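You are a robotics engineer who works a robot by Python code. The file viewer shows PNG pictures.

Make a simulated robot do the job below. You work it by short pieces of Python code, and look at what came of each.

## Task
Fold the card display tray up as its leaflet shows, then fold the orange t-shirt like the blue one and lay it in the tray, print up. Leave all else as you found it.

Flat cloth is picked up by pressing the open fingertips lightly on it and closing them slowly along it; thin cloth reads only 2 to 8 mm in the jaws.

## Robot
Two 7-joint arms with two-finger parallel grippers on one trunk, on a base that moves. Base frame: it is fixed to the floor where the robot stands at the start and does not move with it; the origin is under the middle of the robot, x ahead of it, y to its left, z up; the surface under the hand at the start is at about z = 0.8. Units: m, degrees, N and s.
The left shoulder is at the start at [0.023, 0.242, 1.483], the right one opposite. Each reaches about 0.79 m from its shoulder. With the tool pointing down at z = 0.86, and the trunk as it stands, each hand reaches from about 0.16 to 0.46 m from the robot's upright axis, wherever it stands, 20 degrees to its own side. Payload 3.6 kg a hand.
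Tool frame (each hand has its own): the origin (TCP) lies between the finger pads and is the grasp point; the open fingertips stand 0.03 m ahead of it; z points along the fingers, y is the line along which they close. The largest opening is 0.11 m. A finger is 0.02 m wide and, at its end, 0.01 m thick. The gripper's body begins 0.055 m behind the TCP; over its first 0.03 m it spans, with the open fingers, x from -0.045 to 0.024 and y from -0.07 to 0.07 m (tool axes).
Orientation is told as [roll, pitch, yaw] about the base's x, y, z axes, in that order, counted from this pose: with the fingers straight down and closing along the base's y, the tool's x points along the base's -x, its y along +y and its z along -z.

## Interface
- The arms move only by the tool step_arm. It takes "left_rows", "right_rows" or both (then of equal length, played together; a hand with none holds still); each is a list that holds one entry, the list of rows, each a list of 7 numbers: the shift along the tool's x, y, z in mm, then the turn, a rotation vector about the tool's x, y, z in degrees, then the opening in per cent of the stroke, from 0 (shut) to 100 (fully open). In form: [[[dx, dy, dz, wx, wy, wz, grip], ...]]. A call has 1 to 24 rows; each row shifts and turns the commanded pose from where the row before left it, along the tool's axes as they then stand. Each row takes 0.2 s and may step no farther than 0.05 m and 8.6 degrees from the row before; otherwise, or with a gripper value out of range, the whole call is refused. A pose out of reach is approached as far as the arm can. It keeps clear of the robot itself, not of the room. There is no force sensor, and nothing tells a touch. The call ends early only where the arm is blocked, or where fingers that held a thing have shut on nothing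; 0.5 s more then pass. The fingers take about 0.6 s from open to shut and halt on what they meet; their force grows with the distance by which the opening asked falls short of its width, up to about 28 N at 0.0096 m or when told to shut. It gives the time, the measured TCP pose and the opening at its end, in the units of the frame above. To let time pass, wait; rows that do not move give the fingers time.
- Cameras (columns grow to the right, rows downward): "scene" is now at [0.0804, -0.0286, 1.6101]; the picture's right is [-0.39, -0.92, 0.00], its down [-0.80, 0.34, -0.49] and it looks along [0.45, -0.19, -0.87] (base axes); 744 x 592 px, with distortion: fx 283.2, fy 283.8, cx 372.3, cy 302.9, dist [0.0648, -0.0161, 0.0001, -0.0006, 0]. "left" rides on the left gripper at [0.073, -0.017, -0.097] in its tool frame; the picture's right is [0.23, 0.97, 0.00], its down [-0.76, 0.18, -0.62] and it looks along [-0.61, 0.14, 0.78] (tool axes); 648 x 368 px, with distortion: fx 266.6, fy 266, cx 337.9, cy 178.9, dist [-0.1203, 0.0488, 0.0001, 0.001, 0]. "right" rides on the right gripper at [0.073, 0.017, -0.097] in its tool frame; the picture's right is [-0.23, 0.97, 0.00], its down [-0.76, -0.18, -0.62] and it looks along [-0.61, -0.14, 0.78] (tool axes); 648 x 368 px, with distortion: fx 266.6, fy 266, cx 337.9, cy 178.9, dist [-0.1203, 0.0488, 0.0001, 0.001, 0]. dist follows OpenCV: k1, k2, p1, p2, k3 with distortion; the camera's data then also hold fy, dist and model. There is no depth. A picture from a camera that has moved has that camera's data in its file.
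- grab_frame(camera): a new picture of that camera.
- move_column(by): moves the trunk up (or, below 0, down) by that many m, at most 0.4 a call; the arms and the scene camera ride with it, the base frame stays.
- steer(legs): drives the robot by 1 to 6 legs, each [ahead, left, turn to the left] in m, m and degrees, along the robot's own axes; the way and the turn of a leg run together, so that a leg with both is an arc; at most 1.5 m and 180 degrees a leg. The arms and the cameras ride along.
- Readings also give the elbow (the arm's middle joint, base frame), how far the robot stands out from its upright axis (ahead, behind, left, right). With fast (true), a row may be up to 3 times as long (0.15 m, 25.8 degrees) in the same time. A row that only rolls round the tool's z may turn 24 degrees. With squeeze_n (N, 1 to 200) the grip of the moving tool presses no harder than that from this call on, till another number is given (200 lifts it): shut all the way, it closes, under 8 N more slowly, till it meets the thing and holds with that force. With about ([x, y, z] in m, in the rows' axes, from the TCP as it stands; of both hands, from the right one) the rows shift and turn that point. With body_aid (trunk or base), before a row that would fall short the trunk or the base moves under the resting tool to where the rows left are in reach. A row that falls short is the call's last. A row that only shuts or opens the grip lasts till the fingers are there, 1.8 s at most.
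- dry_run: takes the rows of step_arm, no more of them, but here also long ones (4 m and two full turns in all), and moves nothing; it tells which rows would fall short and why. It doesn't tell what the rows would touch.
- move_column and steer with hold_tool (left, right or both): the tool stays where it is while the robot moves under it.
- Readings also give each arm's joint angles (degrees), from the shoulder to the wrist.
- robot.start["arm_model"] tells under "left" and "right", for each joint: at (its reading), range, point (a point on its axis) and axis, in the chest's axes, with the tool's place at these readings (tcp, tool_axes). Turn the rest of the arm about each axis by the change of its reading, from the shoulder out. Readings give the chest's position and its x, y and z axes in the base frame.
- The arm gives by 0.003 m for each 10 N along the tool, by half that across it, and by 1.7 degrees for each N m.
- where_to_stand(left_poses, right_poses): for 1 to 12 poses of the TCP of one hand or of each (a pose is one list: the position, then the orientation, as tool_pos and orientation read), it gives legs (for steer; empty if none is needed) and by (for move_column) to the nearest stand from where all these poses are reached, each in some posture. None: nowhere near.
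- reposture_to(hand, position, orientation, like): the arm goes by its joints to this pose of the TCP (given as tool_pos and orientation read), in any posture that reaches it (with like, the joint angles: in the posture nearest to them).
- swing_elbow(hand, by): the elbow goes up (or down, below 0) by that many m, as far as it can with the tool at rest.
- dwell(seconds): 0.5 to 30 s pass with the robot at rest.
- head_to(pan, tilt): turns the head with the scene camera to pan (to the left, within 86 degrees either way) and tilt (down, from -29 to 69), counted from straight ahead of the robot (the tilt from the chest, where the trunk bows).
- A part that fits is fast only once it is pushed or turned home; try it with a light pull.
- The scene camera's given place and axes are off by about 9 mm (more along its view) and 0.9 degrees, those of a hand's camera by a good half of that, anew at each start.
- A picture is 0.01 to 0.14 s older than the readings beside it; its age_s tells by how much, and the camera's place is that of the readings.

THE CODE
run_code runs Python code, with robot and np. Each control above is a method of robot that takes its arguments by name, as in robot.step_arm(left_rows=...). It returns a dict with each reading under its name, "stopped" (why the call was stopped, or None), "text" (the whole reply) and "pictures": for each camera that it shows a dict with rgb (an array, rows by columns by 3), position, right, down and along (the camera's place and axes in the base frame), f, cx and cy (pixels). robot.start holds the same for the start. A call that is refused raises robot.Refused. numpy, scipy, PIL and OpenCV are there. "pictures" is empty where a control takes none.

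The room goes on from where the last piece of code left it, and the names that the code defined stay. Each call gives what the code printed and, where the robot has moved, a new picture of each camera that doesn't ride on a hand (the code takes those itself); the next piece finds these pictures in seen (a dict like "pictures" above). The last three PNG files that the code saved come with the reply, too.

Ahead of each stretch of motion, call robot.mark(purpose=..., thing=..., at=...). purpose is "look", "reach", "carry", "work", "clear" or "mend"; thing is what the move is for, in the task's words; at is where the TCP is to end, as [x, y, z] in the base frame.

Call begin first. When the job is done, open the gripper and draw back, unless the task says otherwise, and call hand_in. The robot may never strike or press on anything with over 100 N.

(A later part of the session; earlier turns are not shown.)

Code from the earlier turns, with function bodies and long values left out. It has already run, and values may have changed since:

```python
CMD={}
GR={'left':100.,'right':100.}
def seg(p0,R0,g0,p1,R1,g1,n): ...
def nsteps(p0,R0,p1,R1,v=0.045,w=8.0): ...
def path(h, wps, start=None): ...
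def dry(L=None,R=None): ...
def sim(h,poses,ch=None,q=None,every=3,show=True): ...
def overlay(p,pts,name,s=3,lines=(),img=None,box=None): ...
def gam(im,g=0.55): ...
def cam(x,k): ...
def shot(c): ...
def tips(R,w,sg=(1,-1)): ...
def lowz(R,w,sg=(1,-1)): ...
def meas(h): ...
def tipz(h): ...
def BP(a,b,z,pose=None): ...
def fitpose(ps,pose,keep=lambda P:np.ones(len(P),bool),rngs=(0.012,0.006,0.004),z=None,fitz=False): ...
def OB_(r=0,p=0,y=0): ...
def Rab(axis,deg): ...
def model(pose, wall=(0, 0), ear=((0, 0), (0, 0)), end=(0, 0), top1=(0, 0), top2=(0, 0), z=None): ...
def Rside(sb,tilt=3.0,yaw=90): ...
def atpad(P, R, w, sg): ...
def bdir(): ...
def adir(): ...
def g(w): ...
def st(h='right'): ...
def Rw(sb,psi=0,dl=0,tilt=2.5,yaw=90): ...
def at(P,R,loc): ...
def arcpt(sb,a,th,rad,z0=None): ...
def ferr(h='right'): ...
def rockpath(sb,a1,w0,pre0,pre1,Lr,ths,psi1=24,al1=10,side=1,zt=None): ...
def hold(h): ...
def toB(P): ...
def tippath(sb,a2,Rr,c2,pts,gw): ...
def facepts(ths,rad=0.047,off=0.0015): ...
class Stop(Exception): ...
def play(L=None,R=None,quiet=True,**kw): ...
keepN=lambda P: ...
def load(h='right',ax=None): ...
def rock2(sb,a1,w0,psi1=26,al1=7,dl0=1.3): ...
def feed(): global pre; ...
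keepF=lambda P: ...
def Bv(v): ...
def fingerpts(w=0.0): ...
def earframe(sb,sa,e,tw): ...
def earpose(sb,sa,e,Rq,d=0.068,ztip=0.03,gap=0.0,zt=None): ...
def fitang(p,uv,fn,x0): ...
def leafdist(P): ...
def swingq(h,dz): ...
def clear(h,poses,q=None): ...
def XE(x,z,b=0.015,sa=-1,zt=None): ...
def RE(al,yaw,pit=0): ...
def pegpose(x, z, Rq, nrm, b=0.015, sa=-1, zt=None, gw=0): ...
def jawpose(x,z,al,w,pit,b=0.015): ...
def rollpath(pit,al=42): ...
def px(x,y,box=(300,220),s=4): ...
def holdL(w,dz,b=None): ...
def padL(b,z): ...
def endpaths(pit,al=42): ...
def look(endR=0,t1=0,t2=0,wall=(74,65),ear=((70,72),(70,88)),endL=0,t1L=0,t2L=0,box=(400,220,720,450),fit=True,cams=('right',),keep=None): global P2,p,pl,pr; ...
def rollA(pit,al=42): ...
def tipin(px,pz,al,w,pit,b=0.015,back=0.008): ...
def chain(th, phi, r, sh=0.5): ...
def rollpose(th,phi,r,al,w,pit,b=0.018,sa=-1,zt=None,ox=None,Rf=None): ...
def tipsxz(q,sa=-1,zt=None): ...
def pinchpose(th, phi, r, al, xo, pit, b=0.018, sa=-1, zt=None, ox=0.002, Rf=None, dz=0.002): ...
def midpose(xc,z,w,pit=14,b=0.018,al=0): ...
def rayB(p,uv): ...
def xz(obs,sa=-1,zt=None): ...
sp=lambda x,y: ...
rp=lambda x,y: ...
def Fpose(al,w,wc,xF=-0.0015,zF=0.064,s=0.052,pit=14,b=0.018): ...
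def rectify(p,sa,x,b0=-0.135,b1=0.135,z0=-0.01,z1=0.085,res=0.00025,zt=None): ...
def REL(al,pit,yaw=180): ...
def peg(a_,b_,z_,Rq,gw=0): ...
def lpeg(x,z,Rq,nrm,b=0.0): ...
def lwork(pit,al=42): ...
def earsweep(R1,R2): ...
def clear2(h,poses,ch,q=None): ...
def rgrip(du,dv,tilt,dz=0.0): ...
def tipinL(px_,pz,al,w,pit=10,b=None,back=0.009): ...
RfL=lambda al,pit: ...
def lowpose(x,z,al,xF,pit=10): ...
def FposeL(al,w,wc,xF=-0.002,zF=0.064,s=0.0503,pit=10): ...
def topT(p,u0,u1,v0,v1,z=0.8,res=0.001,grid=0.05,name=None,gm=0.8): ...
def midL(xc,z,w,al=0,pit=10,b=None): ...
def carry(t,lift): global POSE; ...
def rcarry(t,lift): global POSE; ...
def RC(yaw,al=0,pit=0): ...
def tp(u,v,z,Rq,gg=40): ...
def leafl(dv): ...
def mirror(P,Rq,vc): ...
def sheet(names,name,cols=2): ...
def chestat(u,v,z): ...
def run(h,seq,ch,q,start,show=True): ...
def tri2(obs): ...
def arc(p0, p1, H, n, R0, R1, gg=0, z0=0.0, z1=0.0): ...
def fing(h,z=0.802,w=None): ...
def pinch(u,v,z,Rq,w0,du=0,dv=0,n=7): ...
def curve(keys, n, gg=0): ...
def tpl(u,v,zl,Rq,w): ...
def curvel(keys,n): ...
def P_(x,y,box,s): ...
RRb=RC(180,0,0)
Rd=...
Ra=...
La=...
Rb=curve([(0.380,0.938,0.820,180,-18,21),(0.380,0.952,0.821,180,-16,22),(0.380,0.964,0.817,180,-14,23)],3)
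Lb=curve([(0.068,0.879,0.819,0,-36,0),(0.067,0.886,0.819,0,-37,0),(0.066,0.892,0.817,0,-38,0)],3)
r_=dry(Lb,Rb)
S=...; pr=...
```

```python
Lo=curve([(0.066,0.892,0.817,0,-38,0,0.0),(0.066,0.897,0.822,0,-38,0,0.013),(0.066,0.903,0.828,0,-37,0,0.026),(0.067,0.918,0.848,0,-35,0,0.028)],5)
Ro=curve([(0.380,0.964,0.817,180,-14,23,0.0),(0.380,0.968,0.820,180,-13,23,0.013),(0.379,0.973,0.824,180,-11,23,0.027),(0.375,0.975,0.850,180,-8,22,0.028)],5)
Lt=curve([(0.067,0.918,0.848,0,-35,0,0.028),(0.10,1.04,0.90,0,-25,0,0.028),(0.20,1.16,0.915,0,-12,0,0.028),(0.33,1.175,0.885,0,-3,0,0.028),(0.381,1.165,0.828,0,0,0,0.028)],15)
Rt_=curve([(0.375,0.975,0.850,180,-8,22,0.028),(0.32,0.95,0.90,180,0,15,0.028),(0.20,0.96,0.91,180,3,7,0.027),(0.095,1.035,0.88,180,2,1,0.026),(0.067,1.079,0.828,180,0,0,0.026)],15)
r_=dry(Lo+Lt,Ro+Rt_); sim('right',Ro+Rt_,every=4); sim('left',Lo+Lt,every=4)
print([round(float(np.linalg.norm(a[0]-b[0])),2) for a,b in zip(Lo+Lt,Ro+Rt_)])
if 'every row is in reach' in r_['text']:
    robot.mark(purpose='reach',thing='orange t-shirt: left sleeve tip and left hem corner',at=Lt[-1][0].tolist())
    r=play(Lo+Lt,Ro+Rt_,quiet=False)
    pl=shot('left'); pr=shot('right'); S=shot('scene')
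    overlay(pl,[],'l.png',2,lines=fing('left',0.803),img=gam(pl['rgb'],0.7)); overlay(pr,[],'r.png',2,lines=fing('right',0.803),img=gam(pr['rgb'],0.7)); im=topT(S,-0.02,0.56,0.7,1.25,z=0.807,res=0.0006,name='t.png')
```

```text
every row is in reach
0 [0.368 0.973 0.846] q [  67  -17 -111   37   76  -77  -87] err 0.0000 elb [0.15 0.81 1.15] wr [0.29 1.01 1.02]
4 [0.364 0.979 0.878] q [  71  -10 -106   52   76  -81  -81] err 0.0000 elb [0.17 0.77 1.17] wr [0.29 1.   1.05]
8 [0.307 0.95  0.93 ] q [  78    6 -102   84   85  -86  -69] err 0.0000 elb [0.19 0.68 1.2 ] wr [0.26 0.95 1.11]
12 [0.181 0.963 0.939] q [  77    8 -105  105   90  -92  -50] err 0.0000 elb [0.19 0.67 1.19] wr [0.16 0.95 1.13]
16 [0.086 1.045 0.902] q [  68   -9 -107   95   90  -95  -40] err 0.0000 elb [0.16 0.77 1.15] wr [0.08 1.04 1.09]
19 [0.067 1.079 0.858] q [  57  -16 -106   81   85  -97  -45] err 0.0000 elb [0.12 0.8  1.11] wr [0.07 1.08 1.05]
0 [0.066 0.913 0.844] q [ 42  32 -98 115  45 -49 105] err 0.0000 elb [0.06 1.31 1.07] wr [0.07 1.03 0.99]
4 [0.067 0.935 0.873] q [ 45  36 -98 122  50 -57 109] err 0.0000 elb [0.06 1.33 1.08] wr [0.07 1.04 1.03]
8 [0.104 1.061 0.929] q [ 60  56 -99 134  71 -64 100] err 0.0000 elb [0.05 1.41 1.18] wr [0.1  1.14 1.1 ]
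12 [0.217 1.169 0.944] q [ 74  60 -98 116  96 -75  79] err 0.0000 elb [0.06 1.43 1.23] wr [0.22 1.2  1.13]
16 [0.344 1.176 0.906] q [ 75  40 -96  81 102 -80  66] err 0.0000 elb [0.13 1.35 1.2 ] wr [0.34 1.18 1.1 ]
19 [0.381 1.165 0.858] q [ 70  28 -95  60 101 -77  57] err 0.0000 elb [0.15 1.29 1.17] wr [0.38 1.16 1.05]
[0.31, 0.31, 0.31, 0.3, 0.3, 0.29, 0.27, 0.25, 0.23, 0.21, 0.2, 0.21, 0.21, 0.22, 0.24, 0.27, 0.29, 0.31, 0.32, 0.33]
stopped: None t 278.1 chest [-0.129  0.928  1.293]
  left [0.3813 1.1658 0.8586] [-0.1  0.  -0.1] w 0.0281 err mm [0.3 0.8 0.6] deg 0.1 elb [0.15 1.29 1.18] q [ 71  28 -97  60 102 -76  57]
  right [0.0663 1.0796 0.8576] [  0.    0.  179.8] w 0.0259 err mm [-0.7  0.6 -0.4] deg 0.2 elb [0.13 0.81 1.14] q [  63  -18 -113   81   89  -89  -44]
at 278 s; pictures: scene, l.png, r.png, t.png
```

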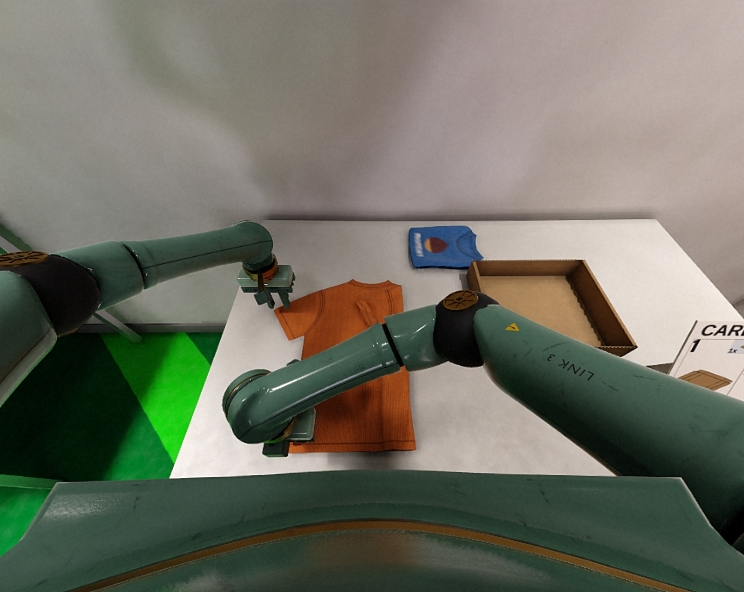

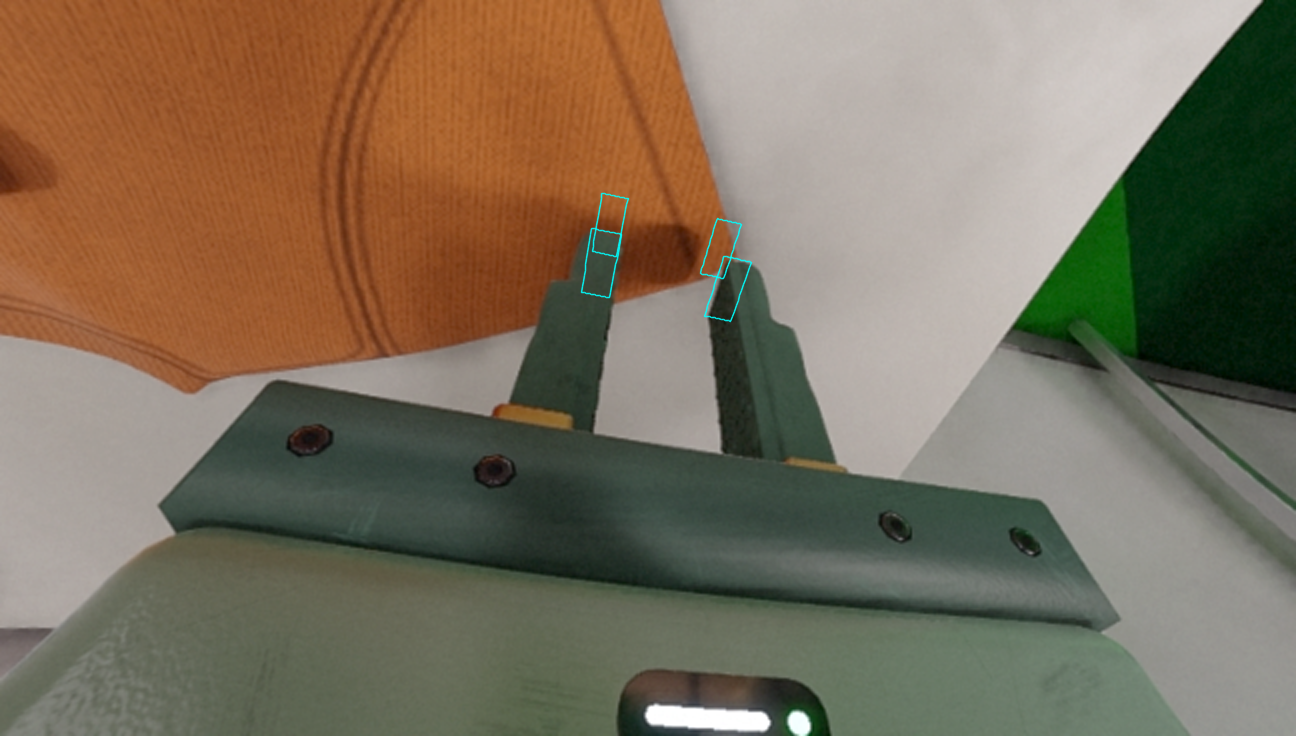

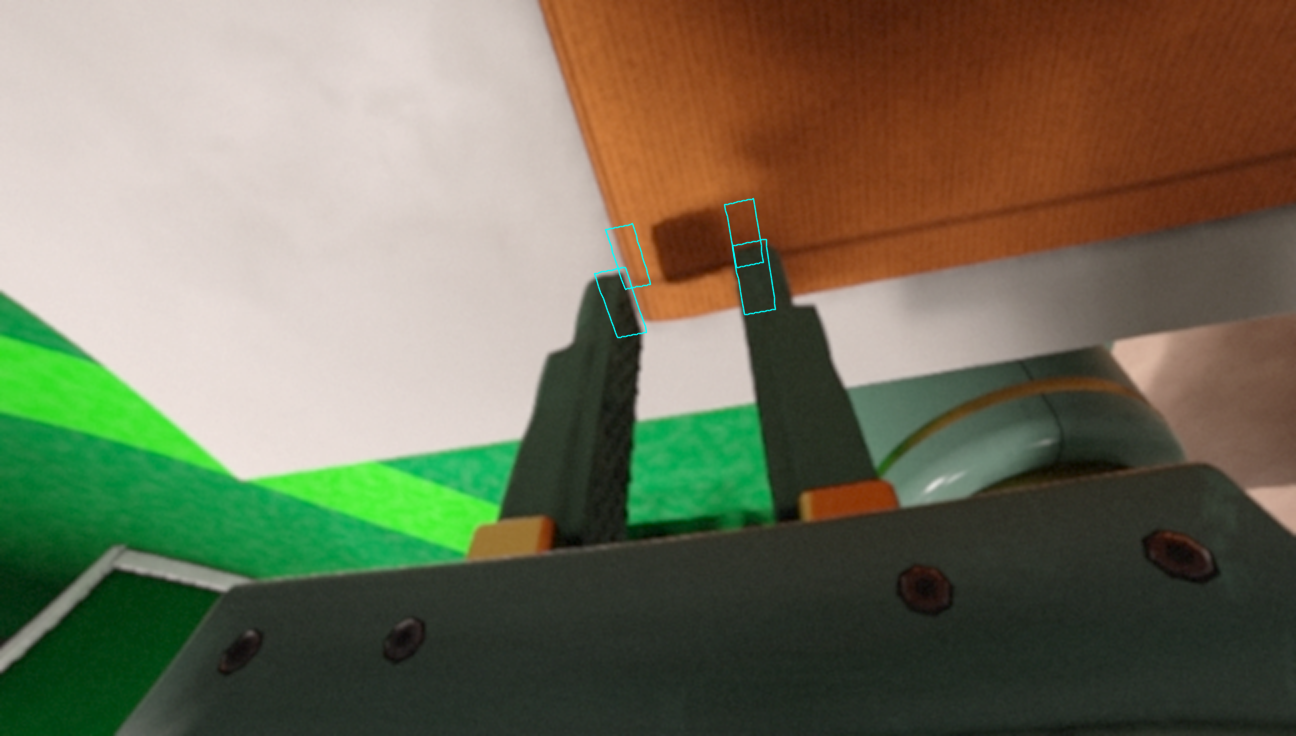

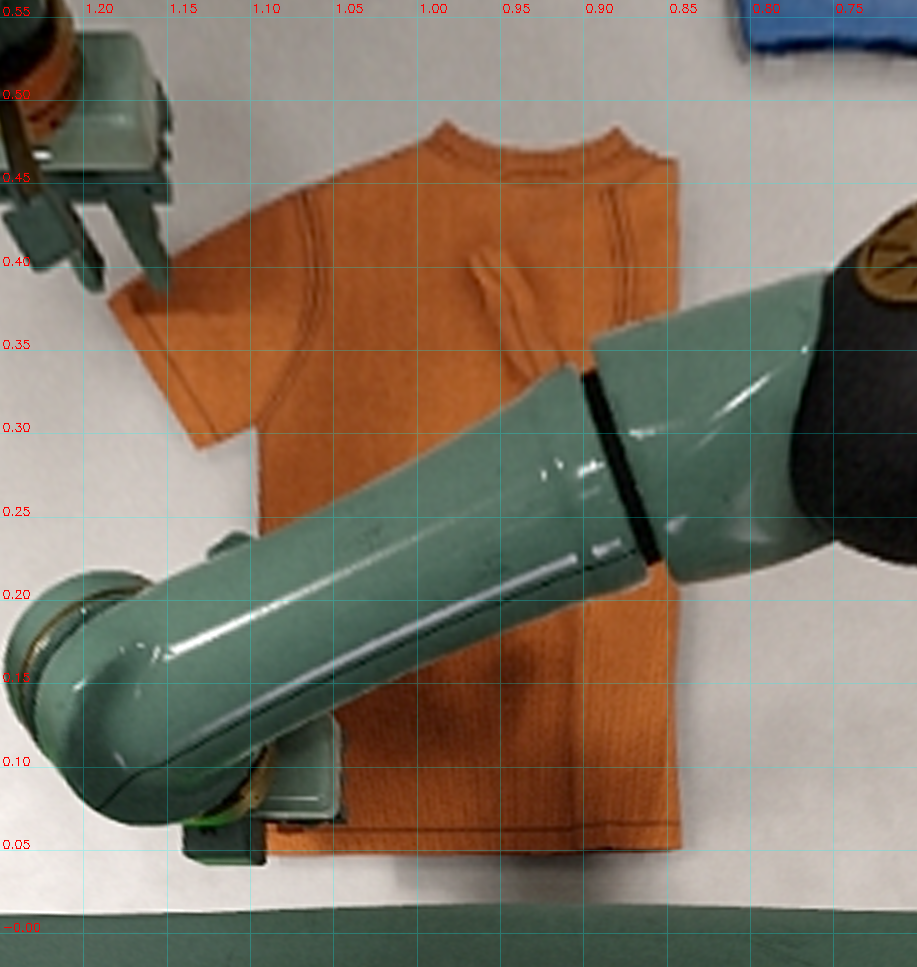

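```python
RL0=RC(0,0,0)
Ld=path('left',[(*tp(0.381,1.1655,0.808,RL0,g(0.028)),1),(*tp(0.381,1.1655,0.801,RL0,g(0.028)),2)])
Rd=path('right',[(*tp(0.066,1.080,0.807,RRb,g(0.026)),1),(*tp(0.066,1.080,0.7995,RRb,g(0.026)),2)])
robot.mark(purpose='reach',thing='orange t-shirt: left sleeve tip and left hem corner',at=Ld[-1][0].tolist())
r=play(Ld,Rd); st('left'); st('right')
eL=(meas('left')[0]-CMD['left'][0])[2]; eR=(meas('right')[0]-CMD['right'][0])[2]
if 0.0009<eL<0.0035 and 0.0009<eR<0.0035:
    Lc_=pinch(0.381,1.1655,0.801,RL0,0.028,dv=-0.011,n=6); Rc_=pinch(0.066,1.080,0.7995,RRb,0.026,dv=-0.010,n=6)
    robot.mark(purpose='work',thing='orange t-shirt: pinch left sleeve tip and hem edge',at=Lc_[-1][0].tolist())
    r=play(Lc_,Rc_); st('left'); st('right')
pl=shot('left'); pr=shot('right'); S=shot('scene')
overlay(pl,[],'l.png',2,img=gam(pl['rgb'],0.7)); overlay(pr,[],'r.png',2,img=gam(pr['rgb'],0.7)); im=topT(S,-0.02,0.56,0.7,1.25,z=0.807,res=0.0006,name='t.png')
```

```text
w 0.0282 err [0.2 0.6 2.2] tip [np.float64(0.8032), np.float64(0.8032)] rot [ 0.  -0.1  0. ] t 279.0
w 0.026 err [-0.5  0.6  2.7] tip [np.float64(0.8022), np.float64(0.8021)] rot [-0.2  0.  -0.1] t 279.0
w 0.0038 err [0.3 2.3 2.3] tip [np.float64(0.8033), np.float64(0.8032)] rot [ 0.1 -0.2  0. ] t 280.4
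w 0.0 err [-1.   1.8  2.9] tip [np.float64(0.8023), np.float64(0.8023)] rot [ 0.4 -0.3  0.1] t 280.4
at 280 s; pictures: scene, l.png, r.png, t.png
```

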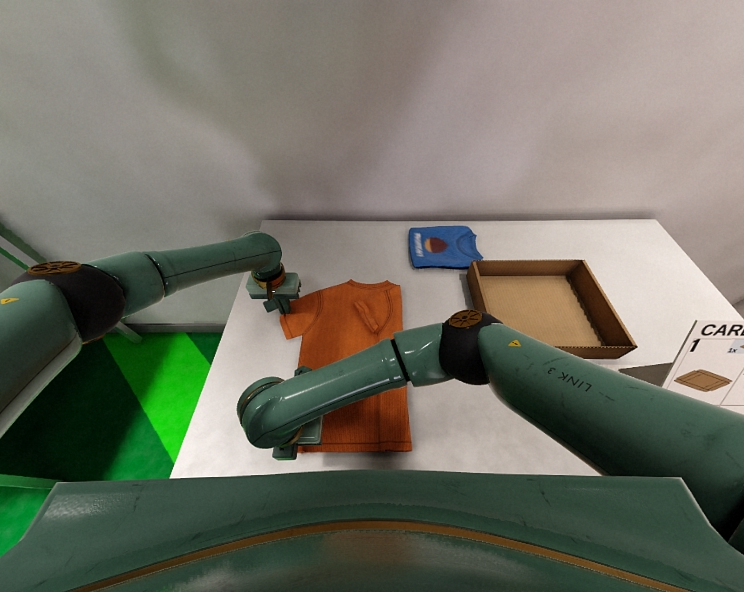

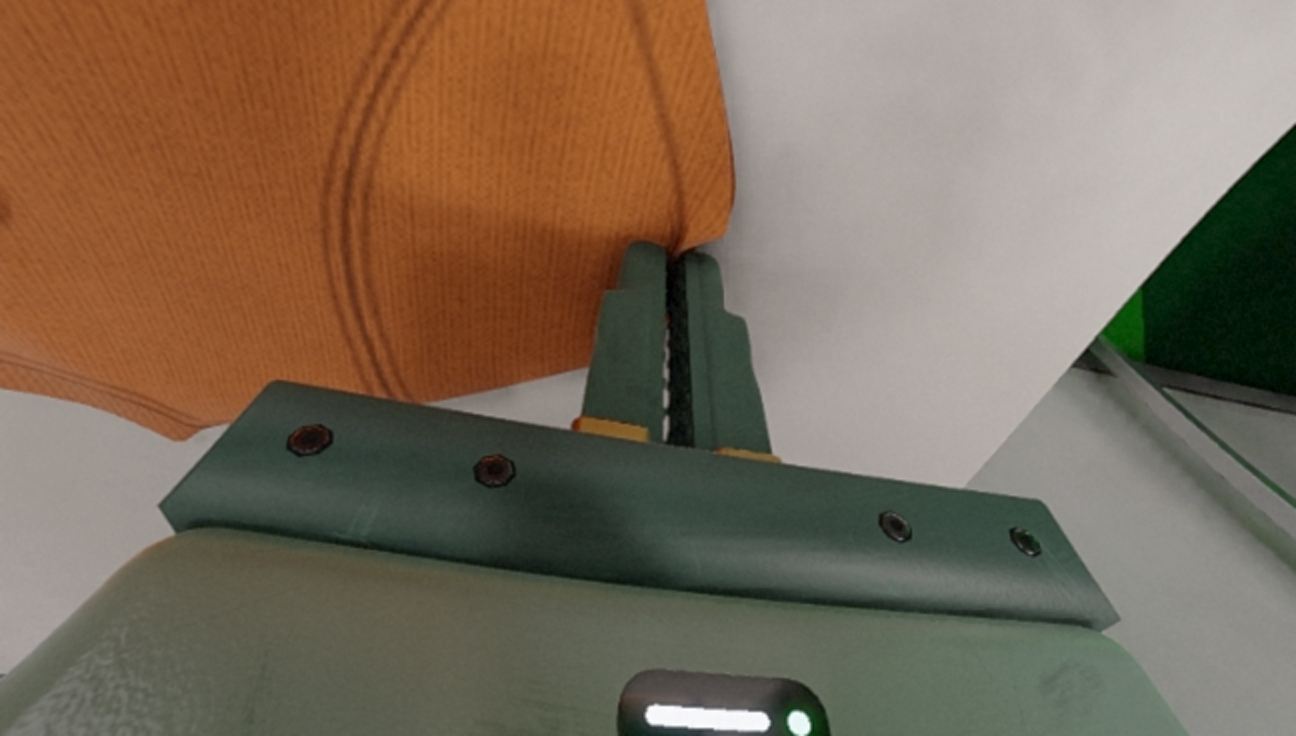

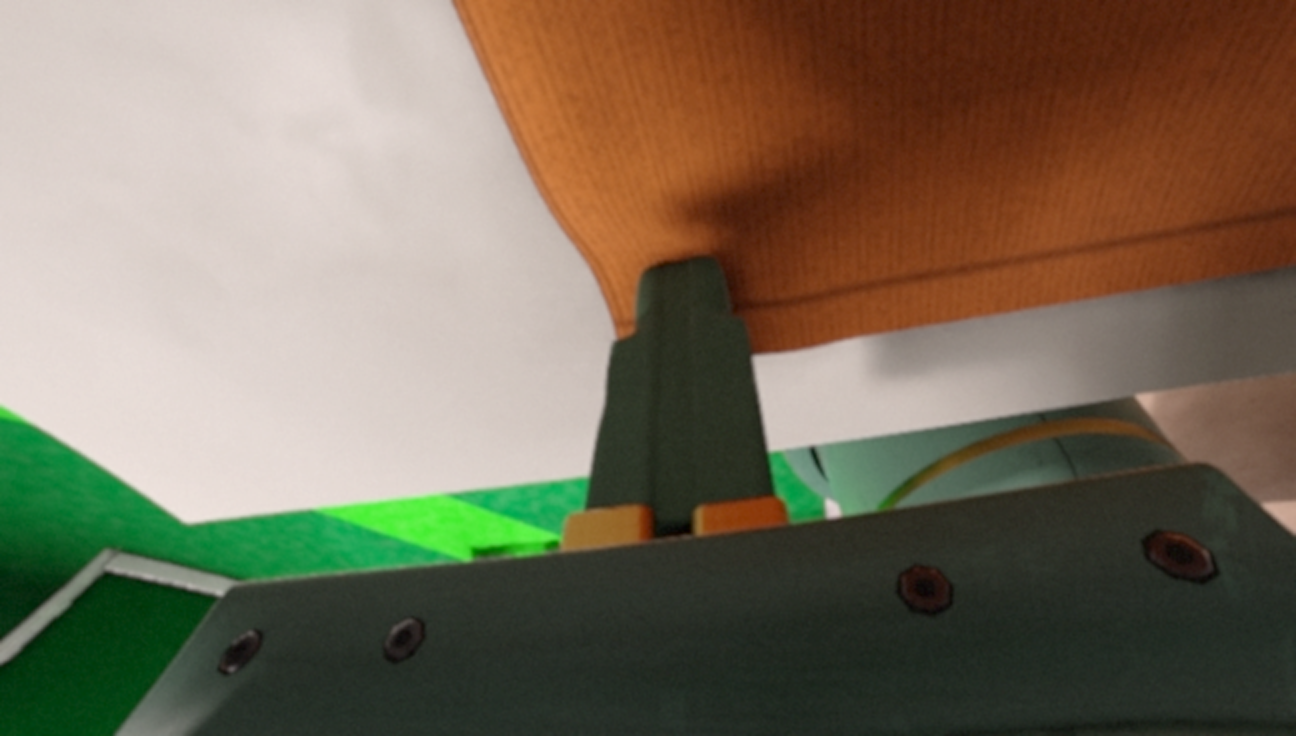

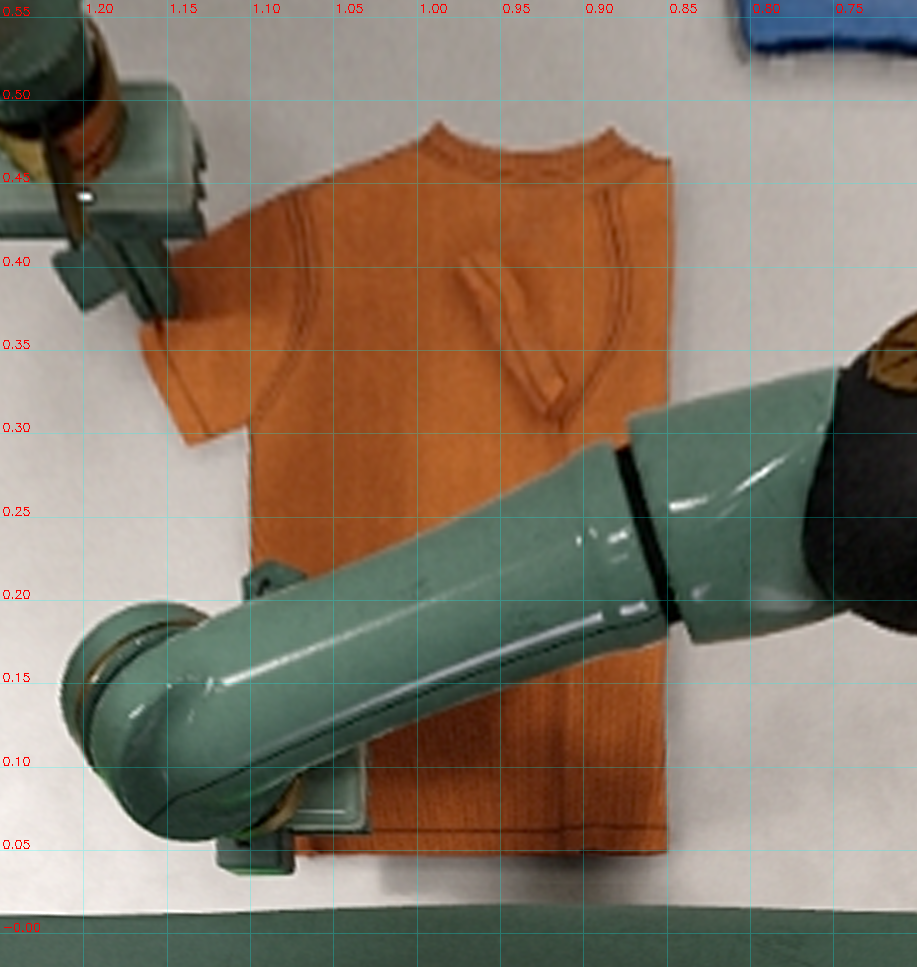

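```python
Ru=path('right',[(*tp(0.066,1.072,0.811,RRb,0),1),(*tp(0.066,1.077,0.816,RRb,g(0.035)),3)])
robot.mark(purpose='mend',thing='orange t-shirt: left hem corner',at=Ru[-1][0].tolist())
r=play(None,Ru); st('right')
pr=shot('right'); overlay(pr,[],'r.png',2,lines=fing('right',0.803),img=gam(pr['rgb'],0.7)); im=topT(pr,0.02,0.2,0.95,1.2,z=0.803,res=0.0003,grid=0.02,name='t.png')
```

```text
w 0.0354 err [-1.  -0.3 -0.8] tip [np.float64(0.8152), np.float64(0.8152)] rot [0.  0.  0.1] t 281.7
at 282 s; pictures: scene, r.png, t.png
```

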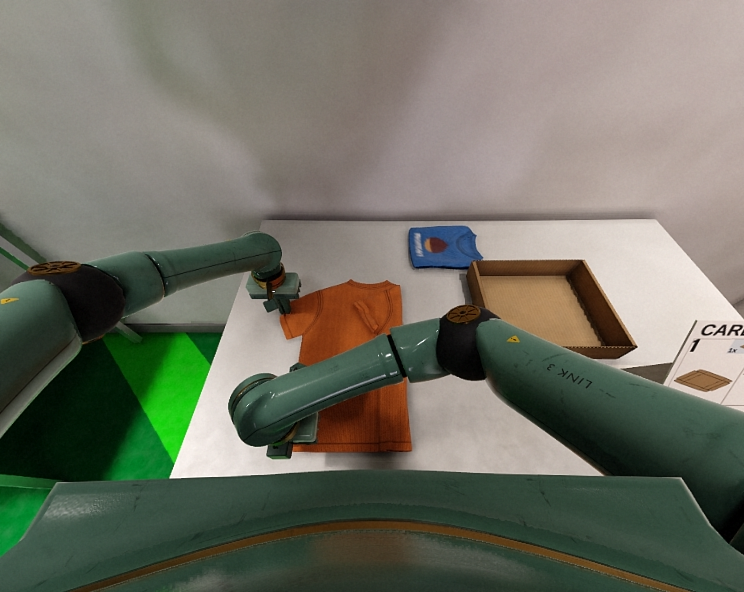

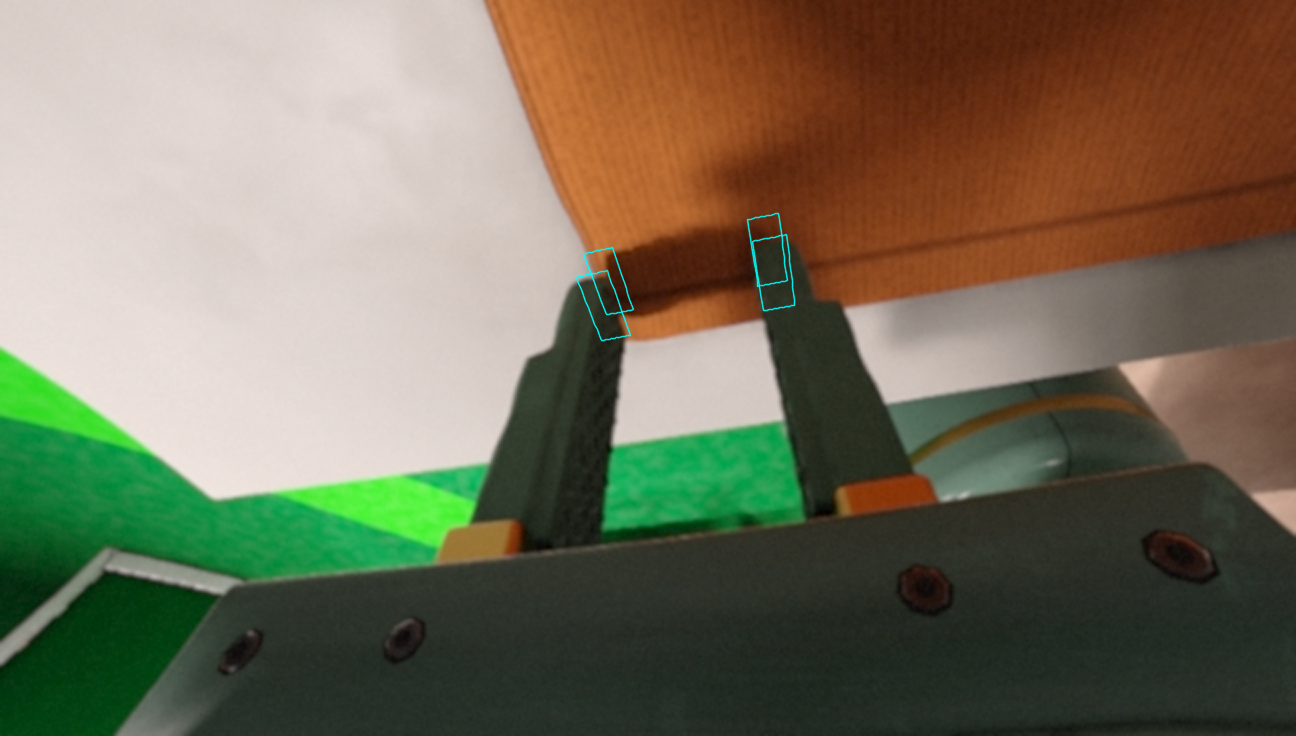

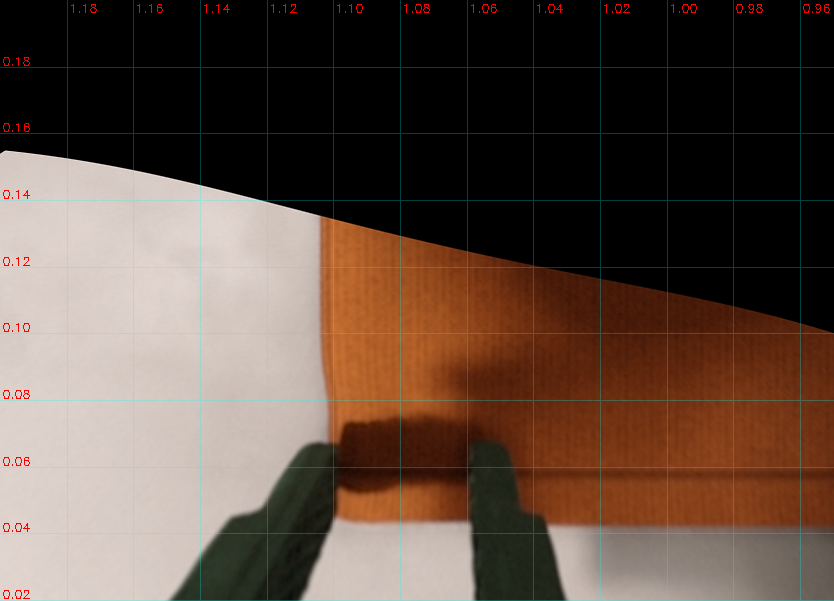

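```python
Rd=path('right',[(*tp(0.060,1.0755,0.8008,RRb,g(0.035)),3)])+pinch(0.060,1.0755,0.8008,RRb,0.035,dv=-0.014,n=7)
robot.mark(purpose='mend',thing='orange t-shirt: pinch left hem corner',at=Rd[-1][0].tolist())
r=play(None,Rd); st('right'); st('left')
pr=shot('right'); S=shot('scene'); overlay(pr,[],'r.png',2,img=gam(pr['rgb'],0.7)); im=topT(S,-0.02,0.56,0.7,1.25,z=0.807,res=0.0006,name='t.png')
```

```text
w 0.0064 err [-0.9  1.   1.8] tip [np.float64(0.8025), np.float64(0.8026)] rot [0.3 0.  0.2] t 284.1
w 0.0038 err [0.4 2.  2.3] tip [np.float64(0.8033), np.float64(0.8032)] rot [ 0.1 -0.2  0. ] t 284.1
at 284 s; pictures: scene, r.png, t.png
```

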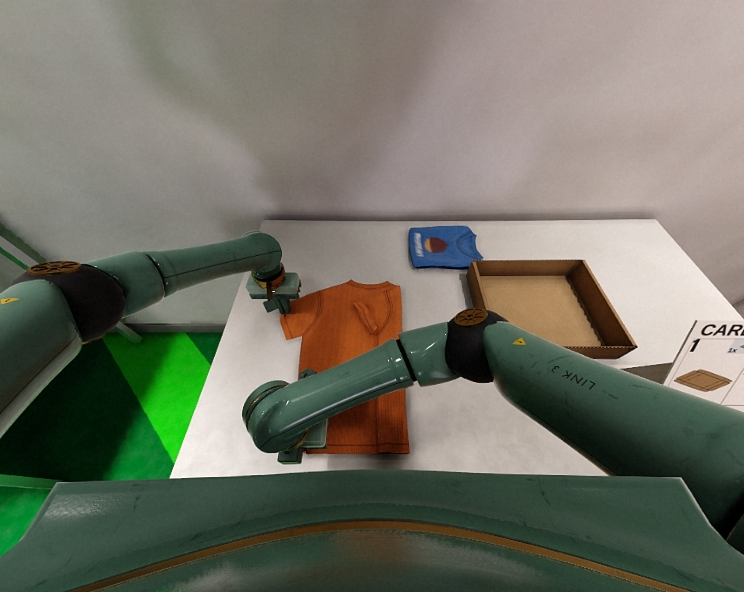

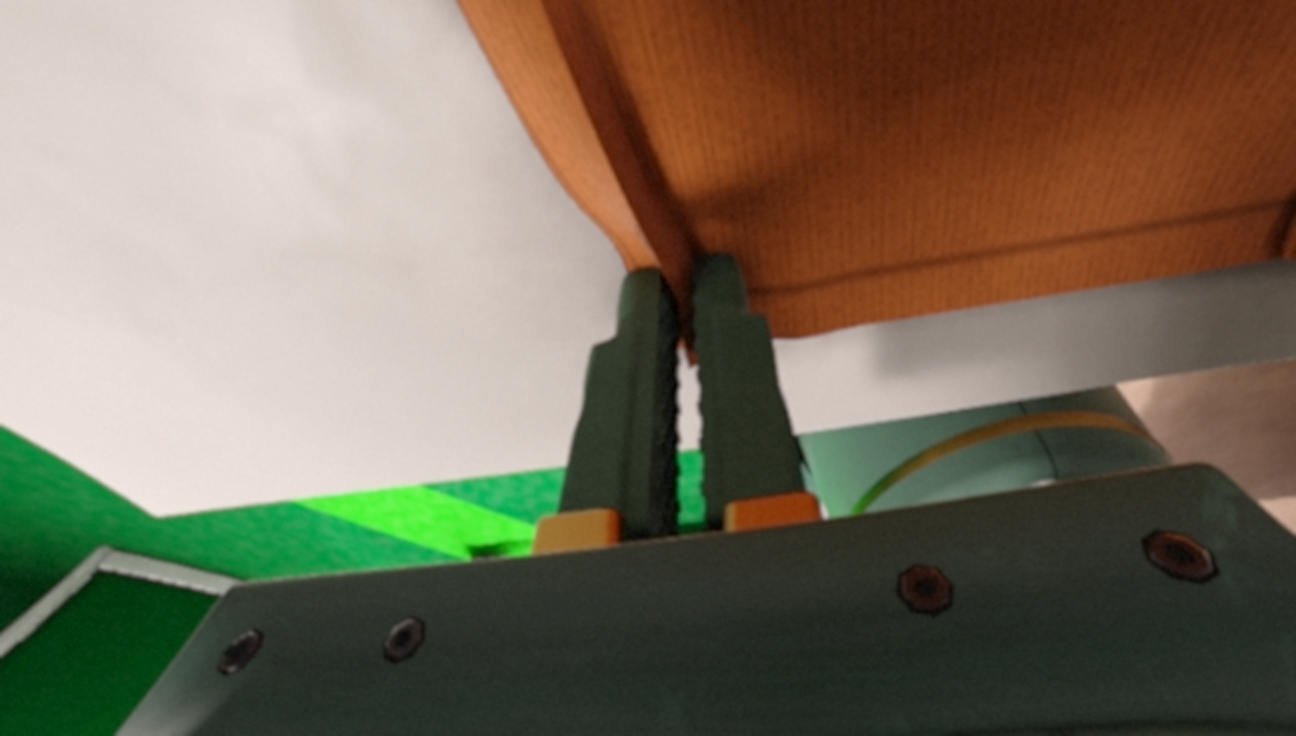

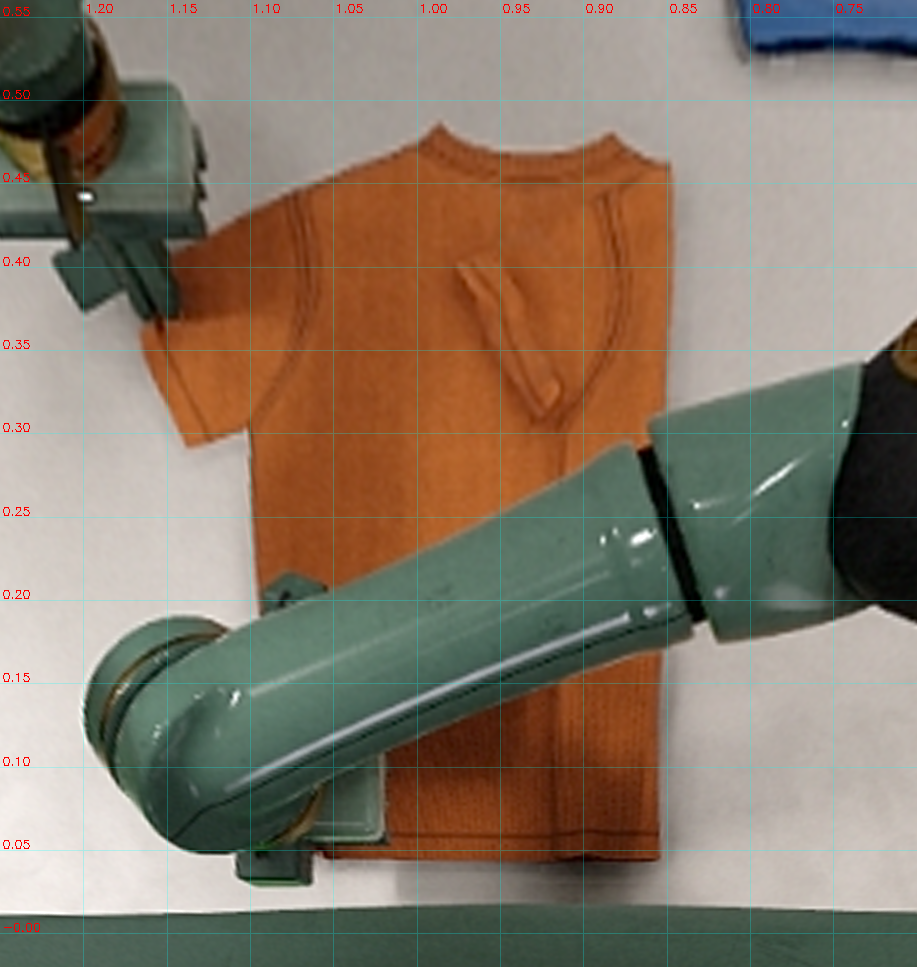

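```python
La=curve([(0.381,1.1545,0.801,0,0,0),(0.381,1.136,0.844,0,6,1),(0.382,1.086,0.896,0,15,4),(0.383,1.021,0.916,0,23,9),(0.383,0.972,0.890,0,25,14),(0.383,0.933,0.854,0,22,18),(0.383,0.908,0.827,0,19,21)],17)
Ra=curve([(0.060,1.0615,0.8008,180,0,0),(0.060,1.058,0.817,180,7,0),(0.060,1.048,0.831,180,18,0),(0.060,1.034,0.838,180,30,0),(0.060,1.024,0.836,180,39,0),(0.060,1.016,0.830,180,45,0),(0.060,1.011,0.824,180,48,0)],17)
r_=dry(La,Ra); sim('right',Ra,every=5); sim('left',La,every=5)
if 'every row is in reach' in r_['text']:
    robot.mark(purpose='work',thing='orange t-shirt: fold left side in',at=La[-1][0].tolist())
    r=play(La,Ra,quiet=False)
    pl=shot('left'); pr=shot('right'); S=shot('scene')
    overlay(pl,[],'l.png',1.5,img=gam(pl['rgb'],0.7)); overlay(pr,[],'r.png',1.5,img=gam(pr['rgb'],0.7)); im=topT(S,-0.02,0.56,0.7,1.25,z=0.809,res=0.0006,name='t.png')
```

```text
every row is in reach
0 [0.06  1.06  0.837] q [  58  -13 -111   85   81  -89  -45] err 0.0000 elb [0.13 0.78 1.11] wr [0.06 1.05 1.03]
5 [0.06  1.037 0.86 ] q [  57    3 -108  103   63  -76  -47] err 0.0000 elb [0.14 0.7  1.1 ] wr [0.06 0.97 1.04]
10 [0.06  1.007 0.86 ] q [  50   19 -106  111   42  -52  -58] err 0.0000 elb [0.11 0.61 1.08] wr [0.06 0.89 1.01]
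15 [0.06  0.99  0.846] q [  46   26 -106  109   32  -34  -66] err 0.0000 elb [0.08 0.58 1.07] wr [0.06 0.85 0.98]
16 [0.06  0.989 0.844] q [  45   26 -105  109   31  -33  -67] err 0.0000 elb [0.08 0.57 1.07] wr [0.06 0.85 0.97]
0 [0.381 1.15  0.845] q [ 70  24 -98  57 100 -76  58] err 0.0000 elb [0.16 1.27 1.17] wr [0.38 1.14 1.04]
5 [0.38  1.071 0.928] q [  81   15 -104   67  100  -96   87] err 0.0000 elb [0.19 1.22 1.21] wr [0.36 1.02 1.11]
10 [0.376 0.965 0.92 ] q [  78   -6 -107   53   94 -102   96] err 0.0000 elb [0.18 1.11 1.2 ] wr [0.33 0.89 1.09]
15 [0.373 0.906 0.862] q [  67  -18 -105   33   76  -87   89] err 0.0000 elb [0.14 1.05 1.15] wr [0.31 0.84 1.03]
16 [0.372 0.899 0.853] q [  65  -20 -104   30   73  -84   88] err 0.0000 elb [0.13 1.04 1.15] wr [0.3  0.84 1.02]
stopped: None t 288.0 chest [-0.129  0.927  1.292]
  left [0.3724 0.8994 0.854 ] [ 20.4 -19.7  -7.1] w 0.0036 err mm [0.2 0.5 0.5] deg 0.2 elb [0.14 1.04 1.16] q [  68  -20 -114   31   82  -82   89]
  right [0.0596 0.989  0.8441] [-4.780e+01 -1.000e-01  1.799e+02] w 0.0036 err mm [-0.4  0.3  0. ] deg 0.2 elb [0.08 0.58 1.07] q [  46   26 -107  109   29  -33  -63]
at 288 s; pictures: scene, l.png, r.png, t.png
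```

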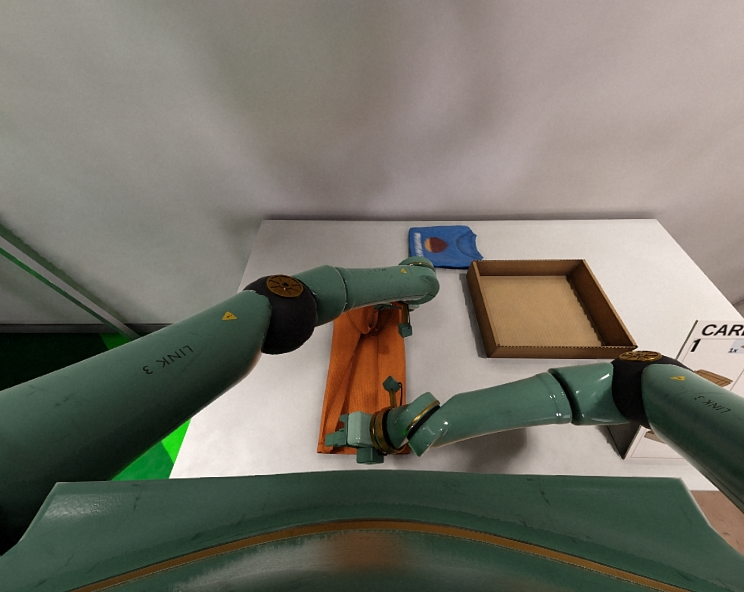

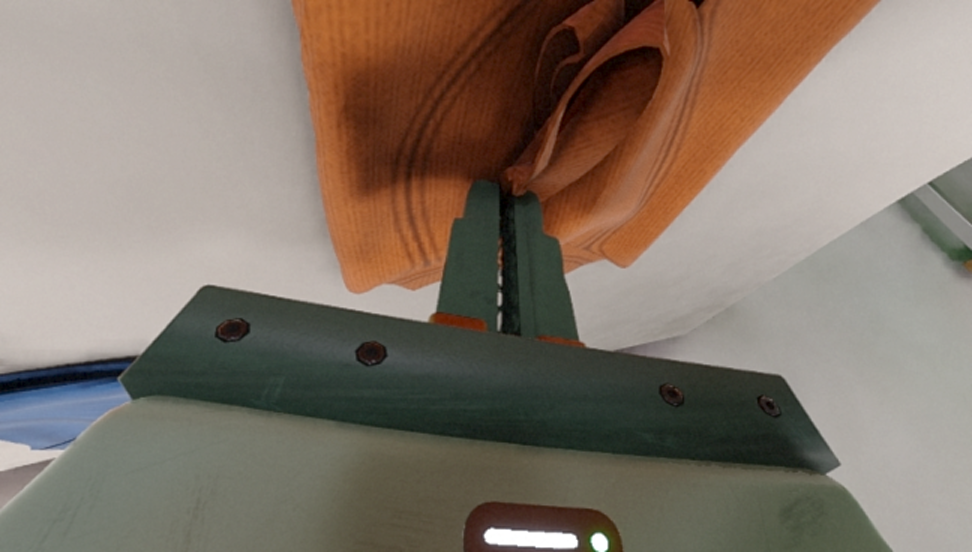

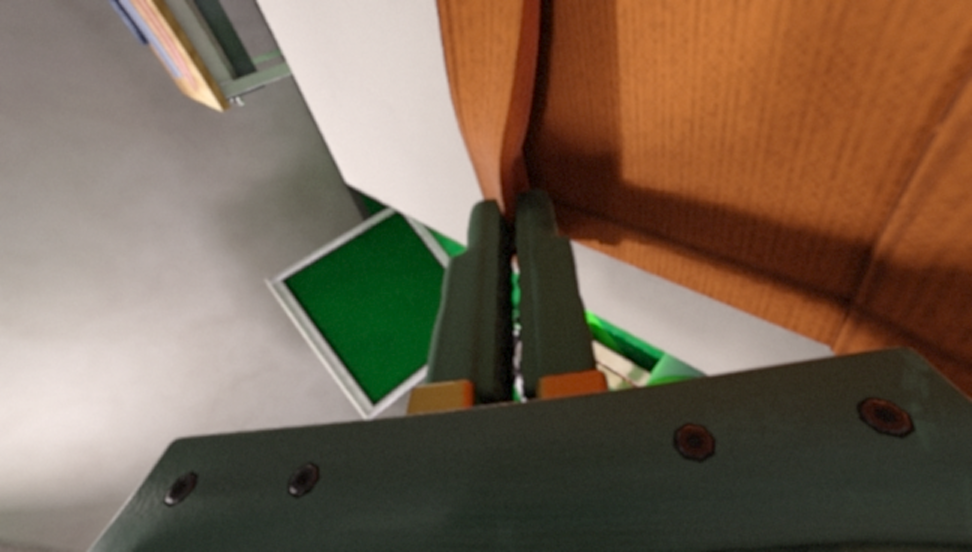

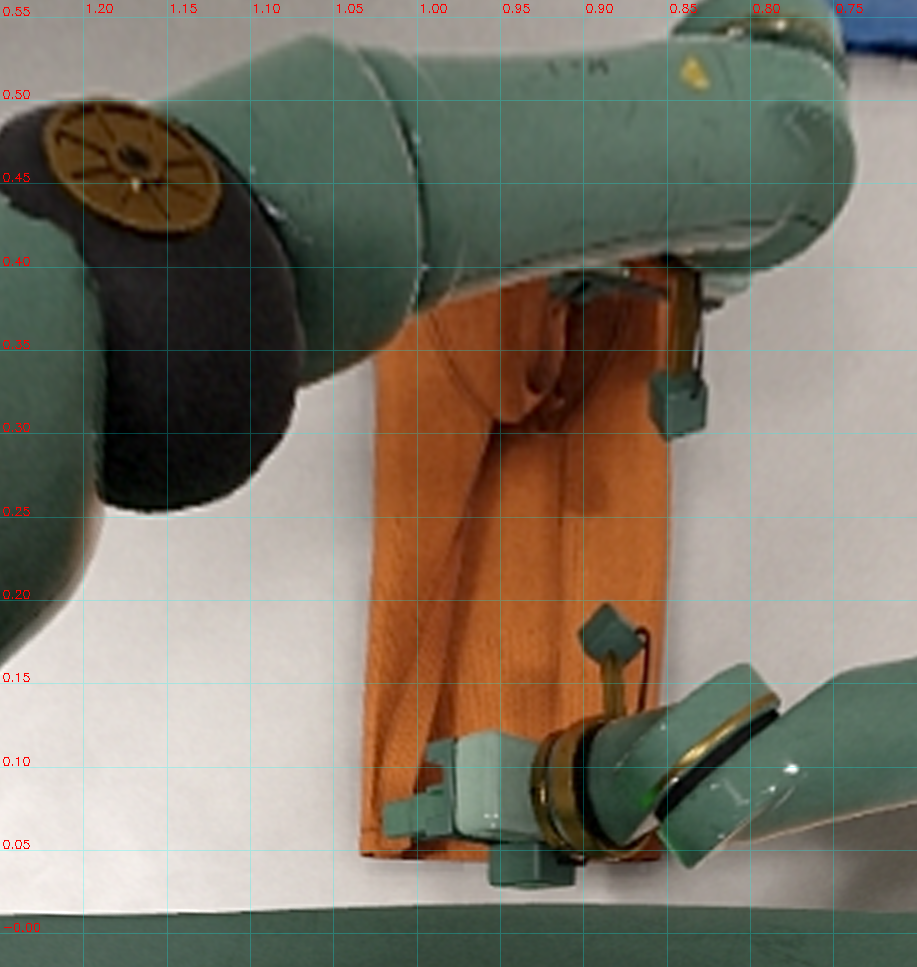

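```python
Lo=curve([(0.383,0.908,0.827,0,19,21,0.0),(0.383,0.902,0.823,0,17,22,0.0),(0.383,0.897,0.825,0,15,22,0.014),(0.382,0.892,0.831,0,13,22,0.030),(0.378,0.892,0.865,0,9,22,0.034),(0.372,0.94,0.905,0,-2,23,0.040),(0.37,1.02,0.91,0,-12,24,0.044)],12)
Ro=curve([(0.060,1.011,0.824,180,48,0,0.0),(0.060,1.001,0.823,180,49,0,0.0),(0.060,0.997,0.826,180,49,0,0.014),(0.060,0.990,0.829,180,48,0,0.028),(0.061,0.958,0.842,180,45,0,0.032),(0.10,0.88,0.89,180,34,4,0.038),(0.20,0.80,0.92,180,22,12,0.044)],12)
r_=dry(Lo,Ro)
if 'every row is in reach' in r_['text']:
    robot.mark(purpose='clear',thing='orange t-shirt: left flap',at=Lo[-1][0].tolist())
    r=play(Lo,Ro,quiet=False)
    pl=shot('left'); pr=shot('right'); S=shot('scene')
    overlay(pl,[],'l.png',1.5,img=gam(pl['rgb'],0.7)); overlay(pr,[],'r.png',1.5,img=gam(pr['rgb'],0.7)); im=topT(S,-0.02,0.56,0.7,1.25,z=0.809,res=0.0006,name='t.png')
```

```text
every row is in reach
Traceback (most recent call last):
  File "code159", line 6, in <module>
    r=play(Lo,Ro,quiet=False)
  File "code42", line 10, in play
    r=robot.step_arm(**{h+'_rows':[torows(h,D[h][i:i+m])] for h in D},**kw)
Refused: row 10 steps farther than a row can; nothing moved
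at 288 s; pictures: scene
```

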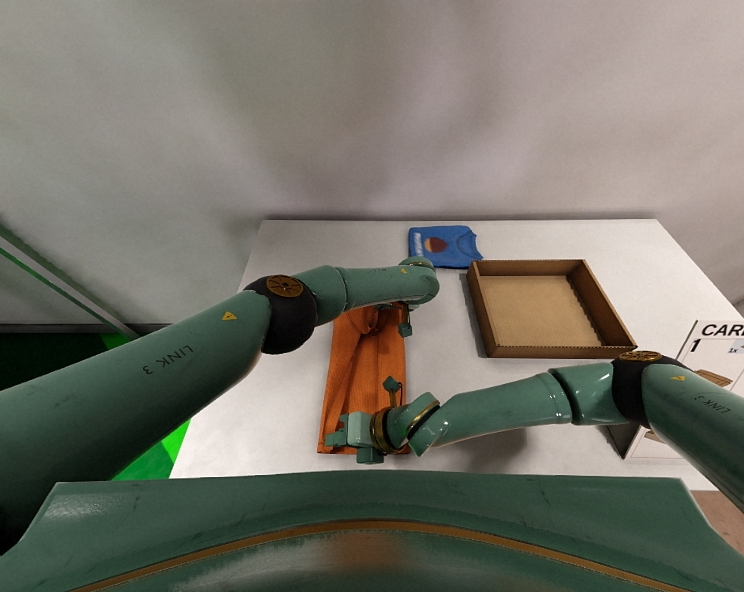

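```python
def fit(L=None,R=None):
    # split rows that are too long, keeping both hands in step
    D={k:list(v) for k,v in (('left',L),('right',R)) if v}; n=max(len(v) for v in D.values())
    for h in D: D[h]+=[D[h][-1]]*(n-len(D[h]))
    prev={h:(CMD[h][0],CMD[h][1],GR[h]) for h in D}; O={h:[] for h in D}
    for i in range(n):
        k=max(max(1,nsteps(prev[h][0],prev[h][1],D[h][i][0],D[h][i][1],0.049,8.4)) for h in D)
        for h in D: O[h]+=seg(*prev[h],*D[h][i],k); prev[h]=D[h][i]
    return O.get('left'),O.get('right')
Lo=curve([(0.383,0.908,0.827,0,19,21,0.0),(0.383,0.902,0.823,0,17,22,0.0),(0.383,0.897,0.825,0,15,22,0.014),(0.382,0.892,0.831,0,13,22,0.030),(0.379,0.892,0.86,0,10,22,0.034),(0.374,0.92,0.895,0,2,23,0.038),(0.37,0.975,0.91,0,-6,24,0.042),(0.37,1.03,0.91,0,-14,24,0.044)],14)
Ro=curve([(0.060,1.011,0.824,180,48,0,0.0),(0.060,1.001,0.823,180,49,0,0.0),(0.060,0.997,0.826,180,49,0,0.014),(0.060,0.990,0.829,180,48,0,0.028),(0.061,0.958,0.842,180,45,0,0.032),(0.085,0.90,0.877,180,37,3,0.036),(0.14,0.85,0.905,180,29,8,0.040),(0.21,0.82,0.915,180,21,13,0.044)],14)
Lo,Ro=fit(Lo,Ro); print(len(Lo))
r_=dry(Lo,Ro)
if 'every row is in reach' in r_['text']:
    robot.mark(purpose='clear',thing='orange t-shirt: left flap',at=Lo[-1][0].tolist())
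    r=play(Lo,Ro,quiet=False)
    pl=shot('left'); pr=shot('right'); S=shot('scene')
    overlay(pl,[],'l.png',1.5,img=gam(pl['rgb'],0.7)); overlay(pr,[],'r.png',1.5,img=gam(pr['rgb'],0.7)); im=topT(S,-0.02,0.56,0.7,1.25,z=0.809,res=0.0006,name='t.png')
```

```text
14
every row is in reach
stopped: None t 291.6 chest [-0.129  0.928  1.292]
  left [0.3582 1.038  0.937 ] [-15.7 -23.4   6.2] w 0.0436 err mm [0.4 1.3 0.4] deg 0.4 elb [0.16 1.31 1.23] q [  82   32 -109   97   66  -55  100]
  right [0.2033 0.8096 0.9422] [-21.6  11.9 175.3] w 0.0437 err mm [ 0.1  0.1 -0.1] deg 0.2 elb [0.12 0.48 1.23] q [  81   46 -114  126   62  -57  -68]
at 292 s; pictures: scene, l.png, r.png, t.png
```

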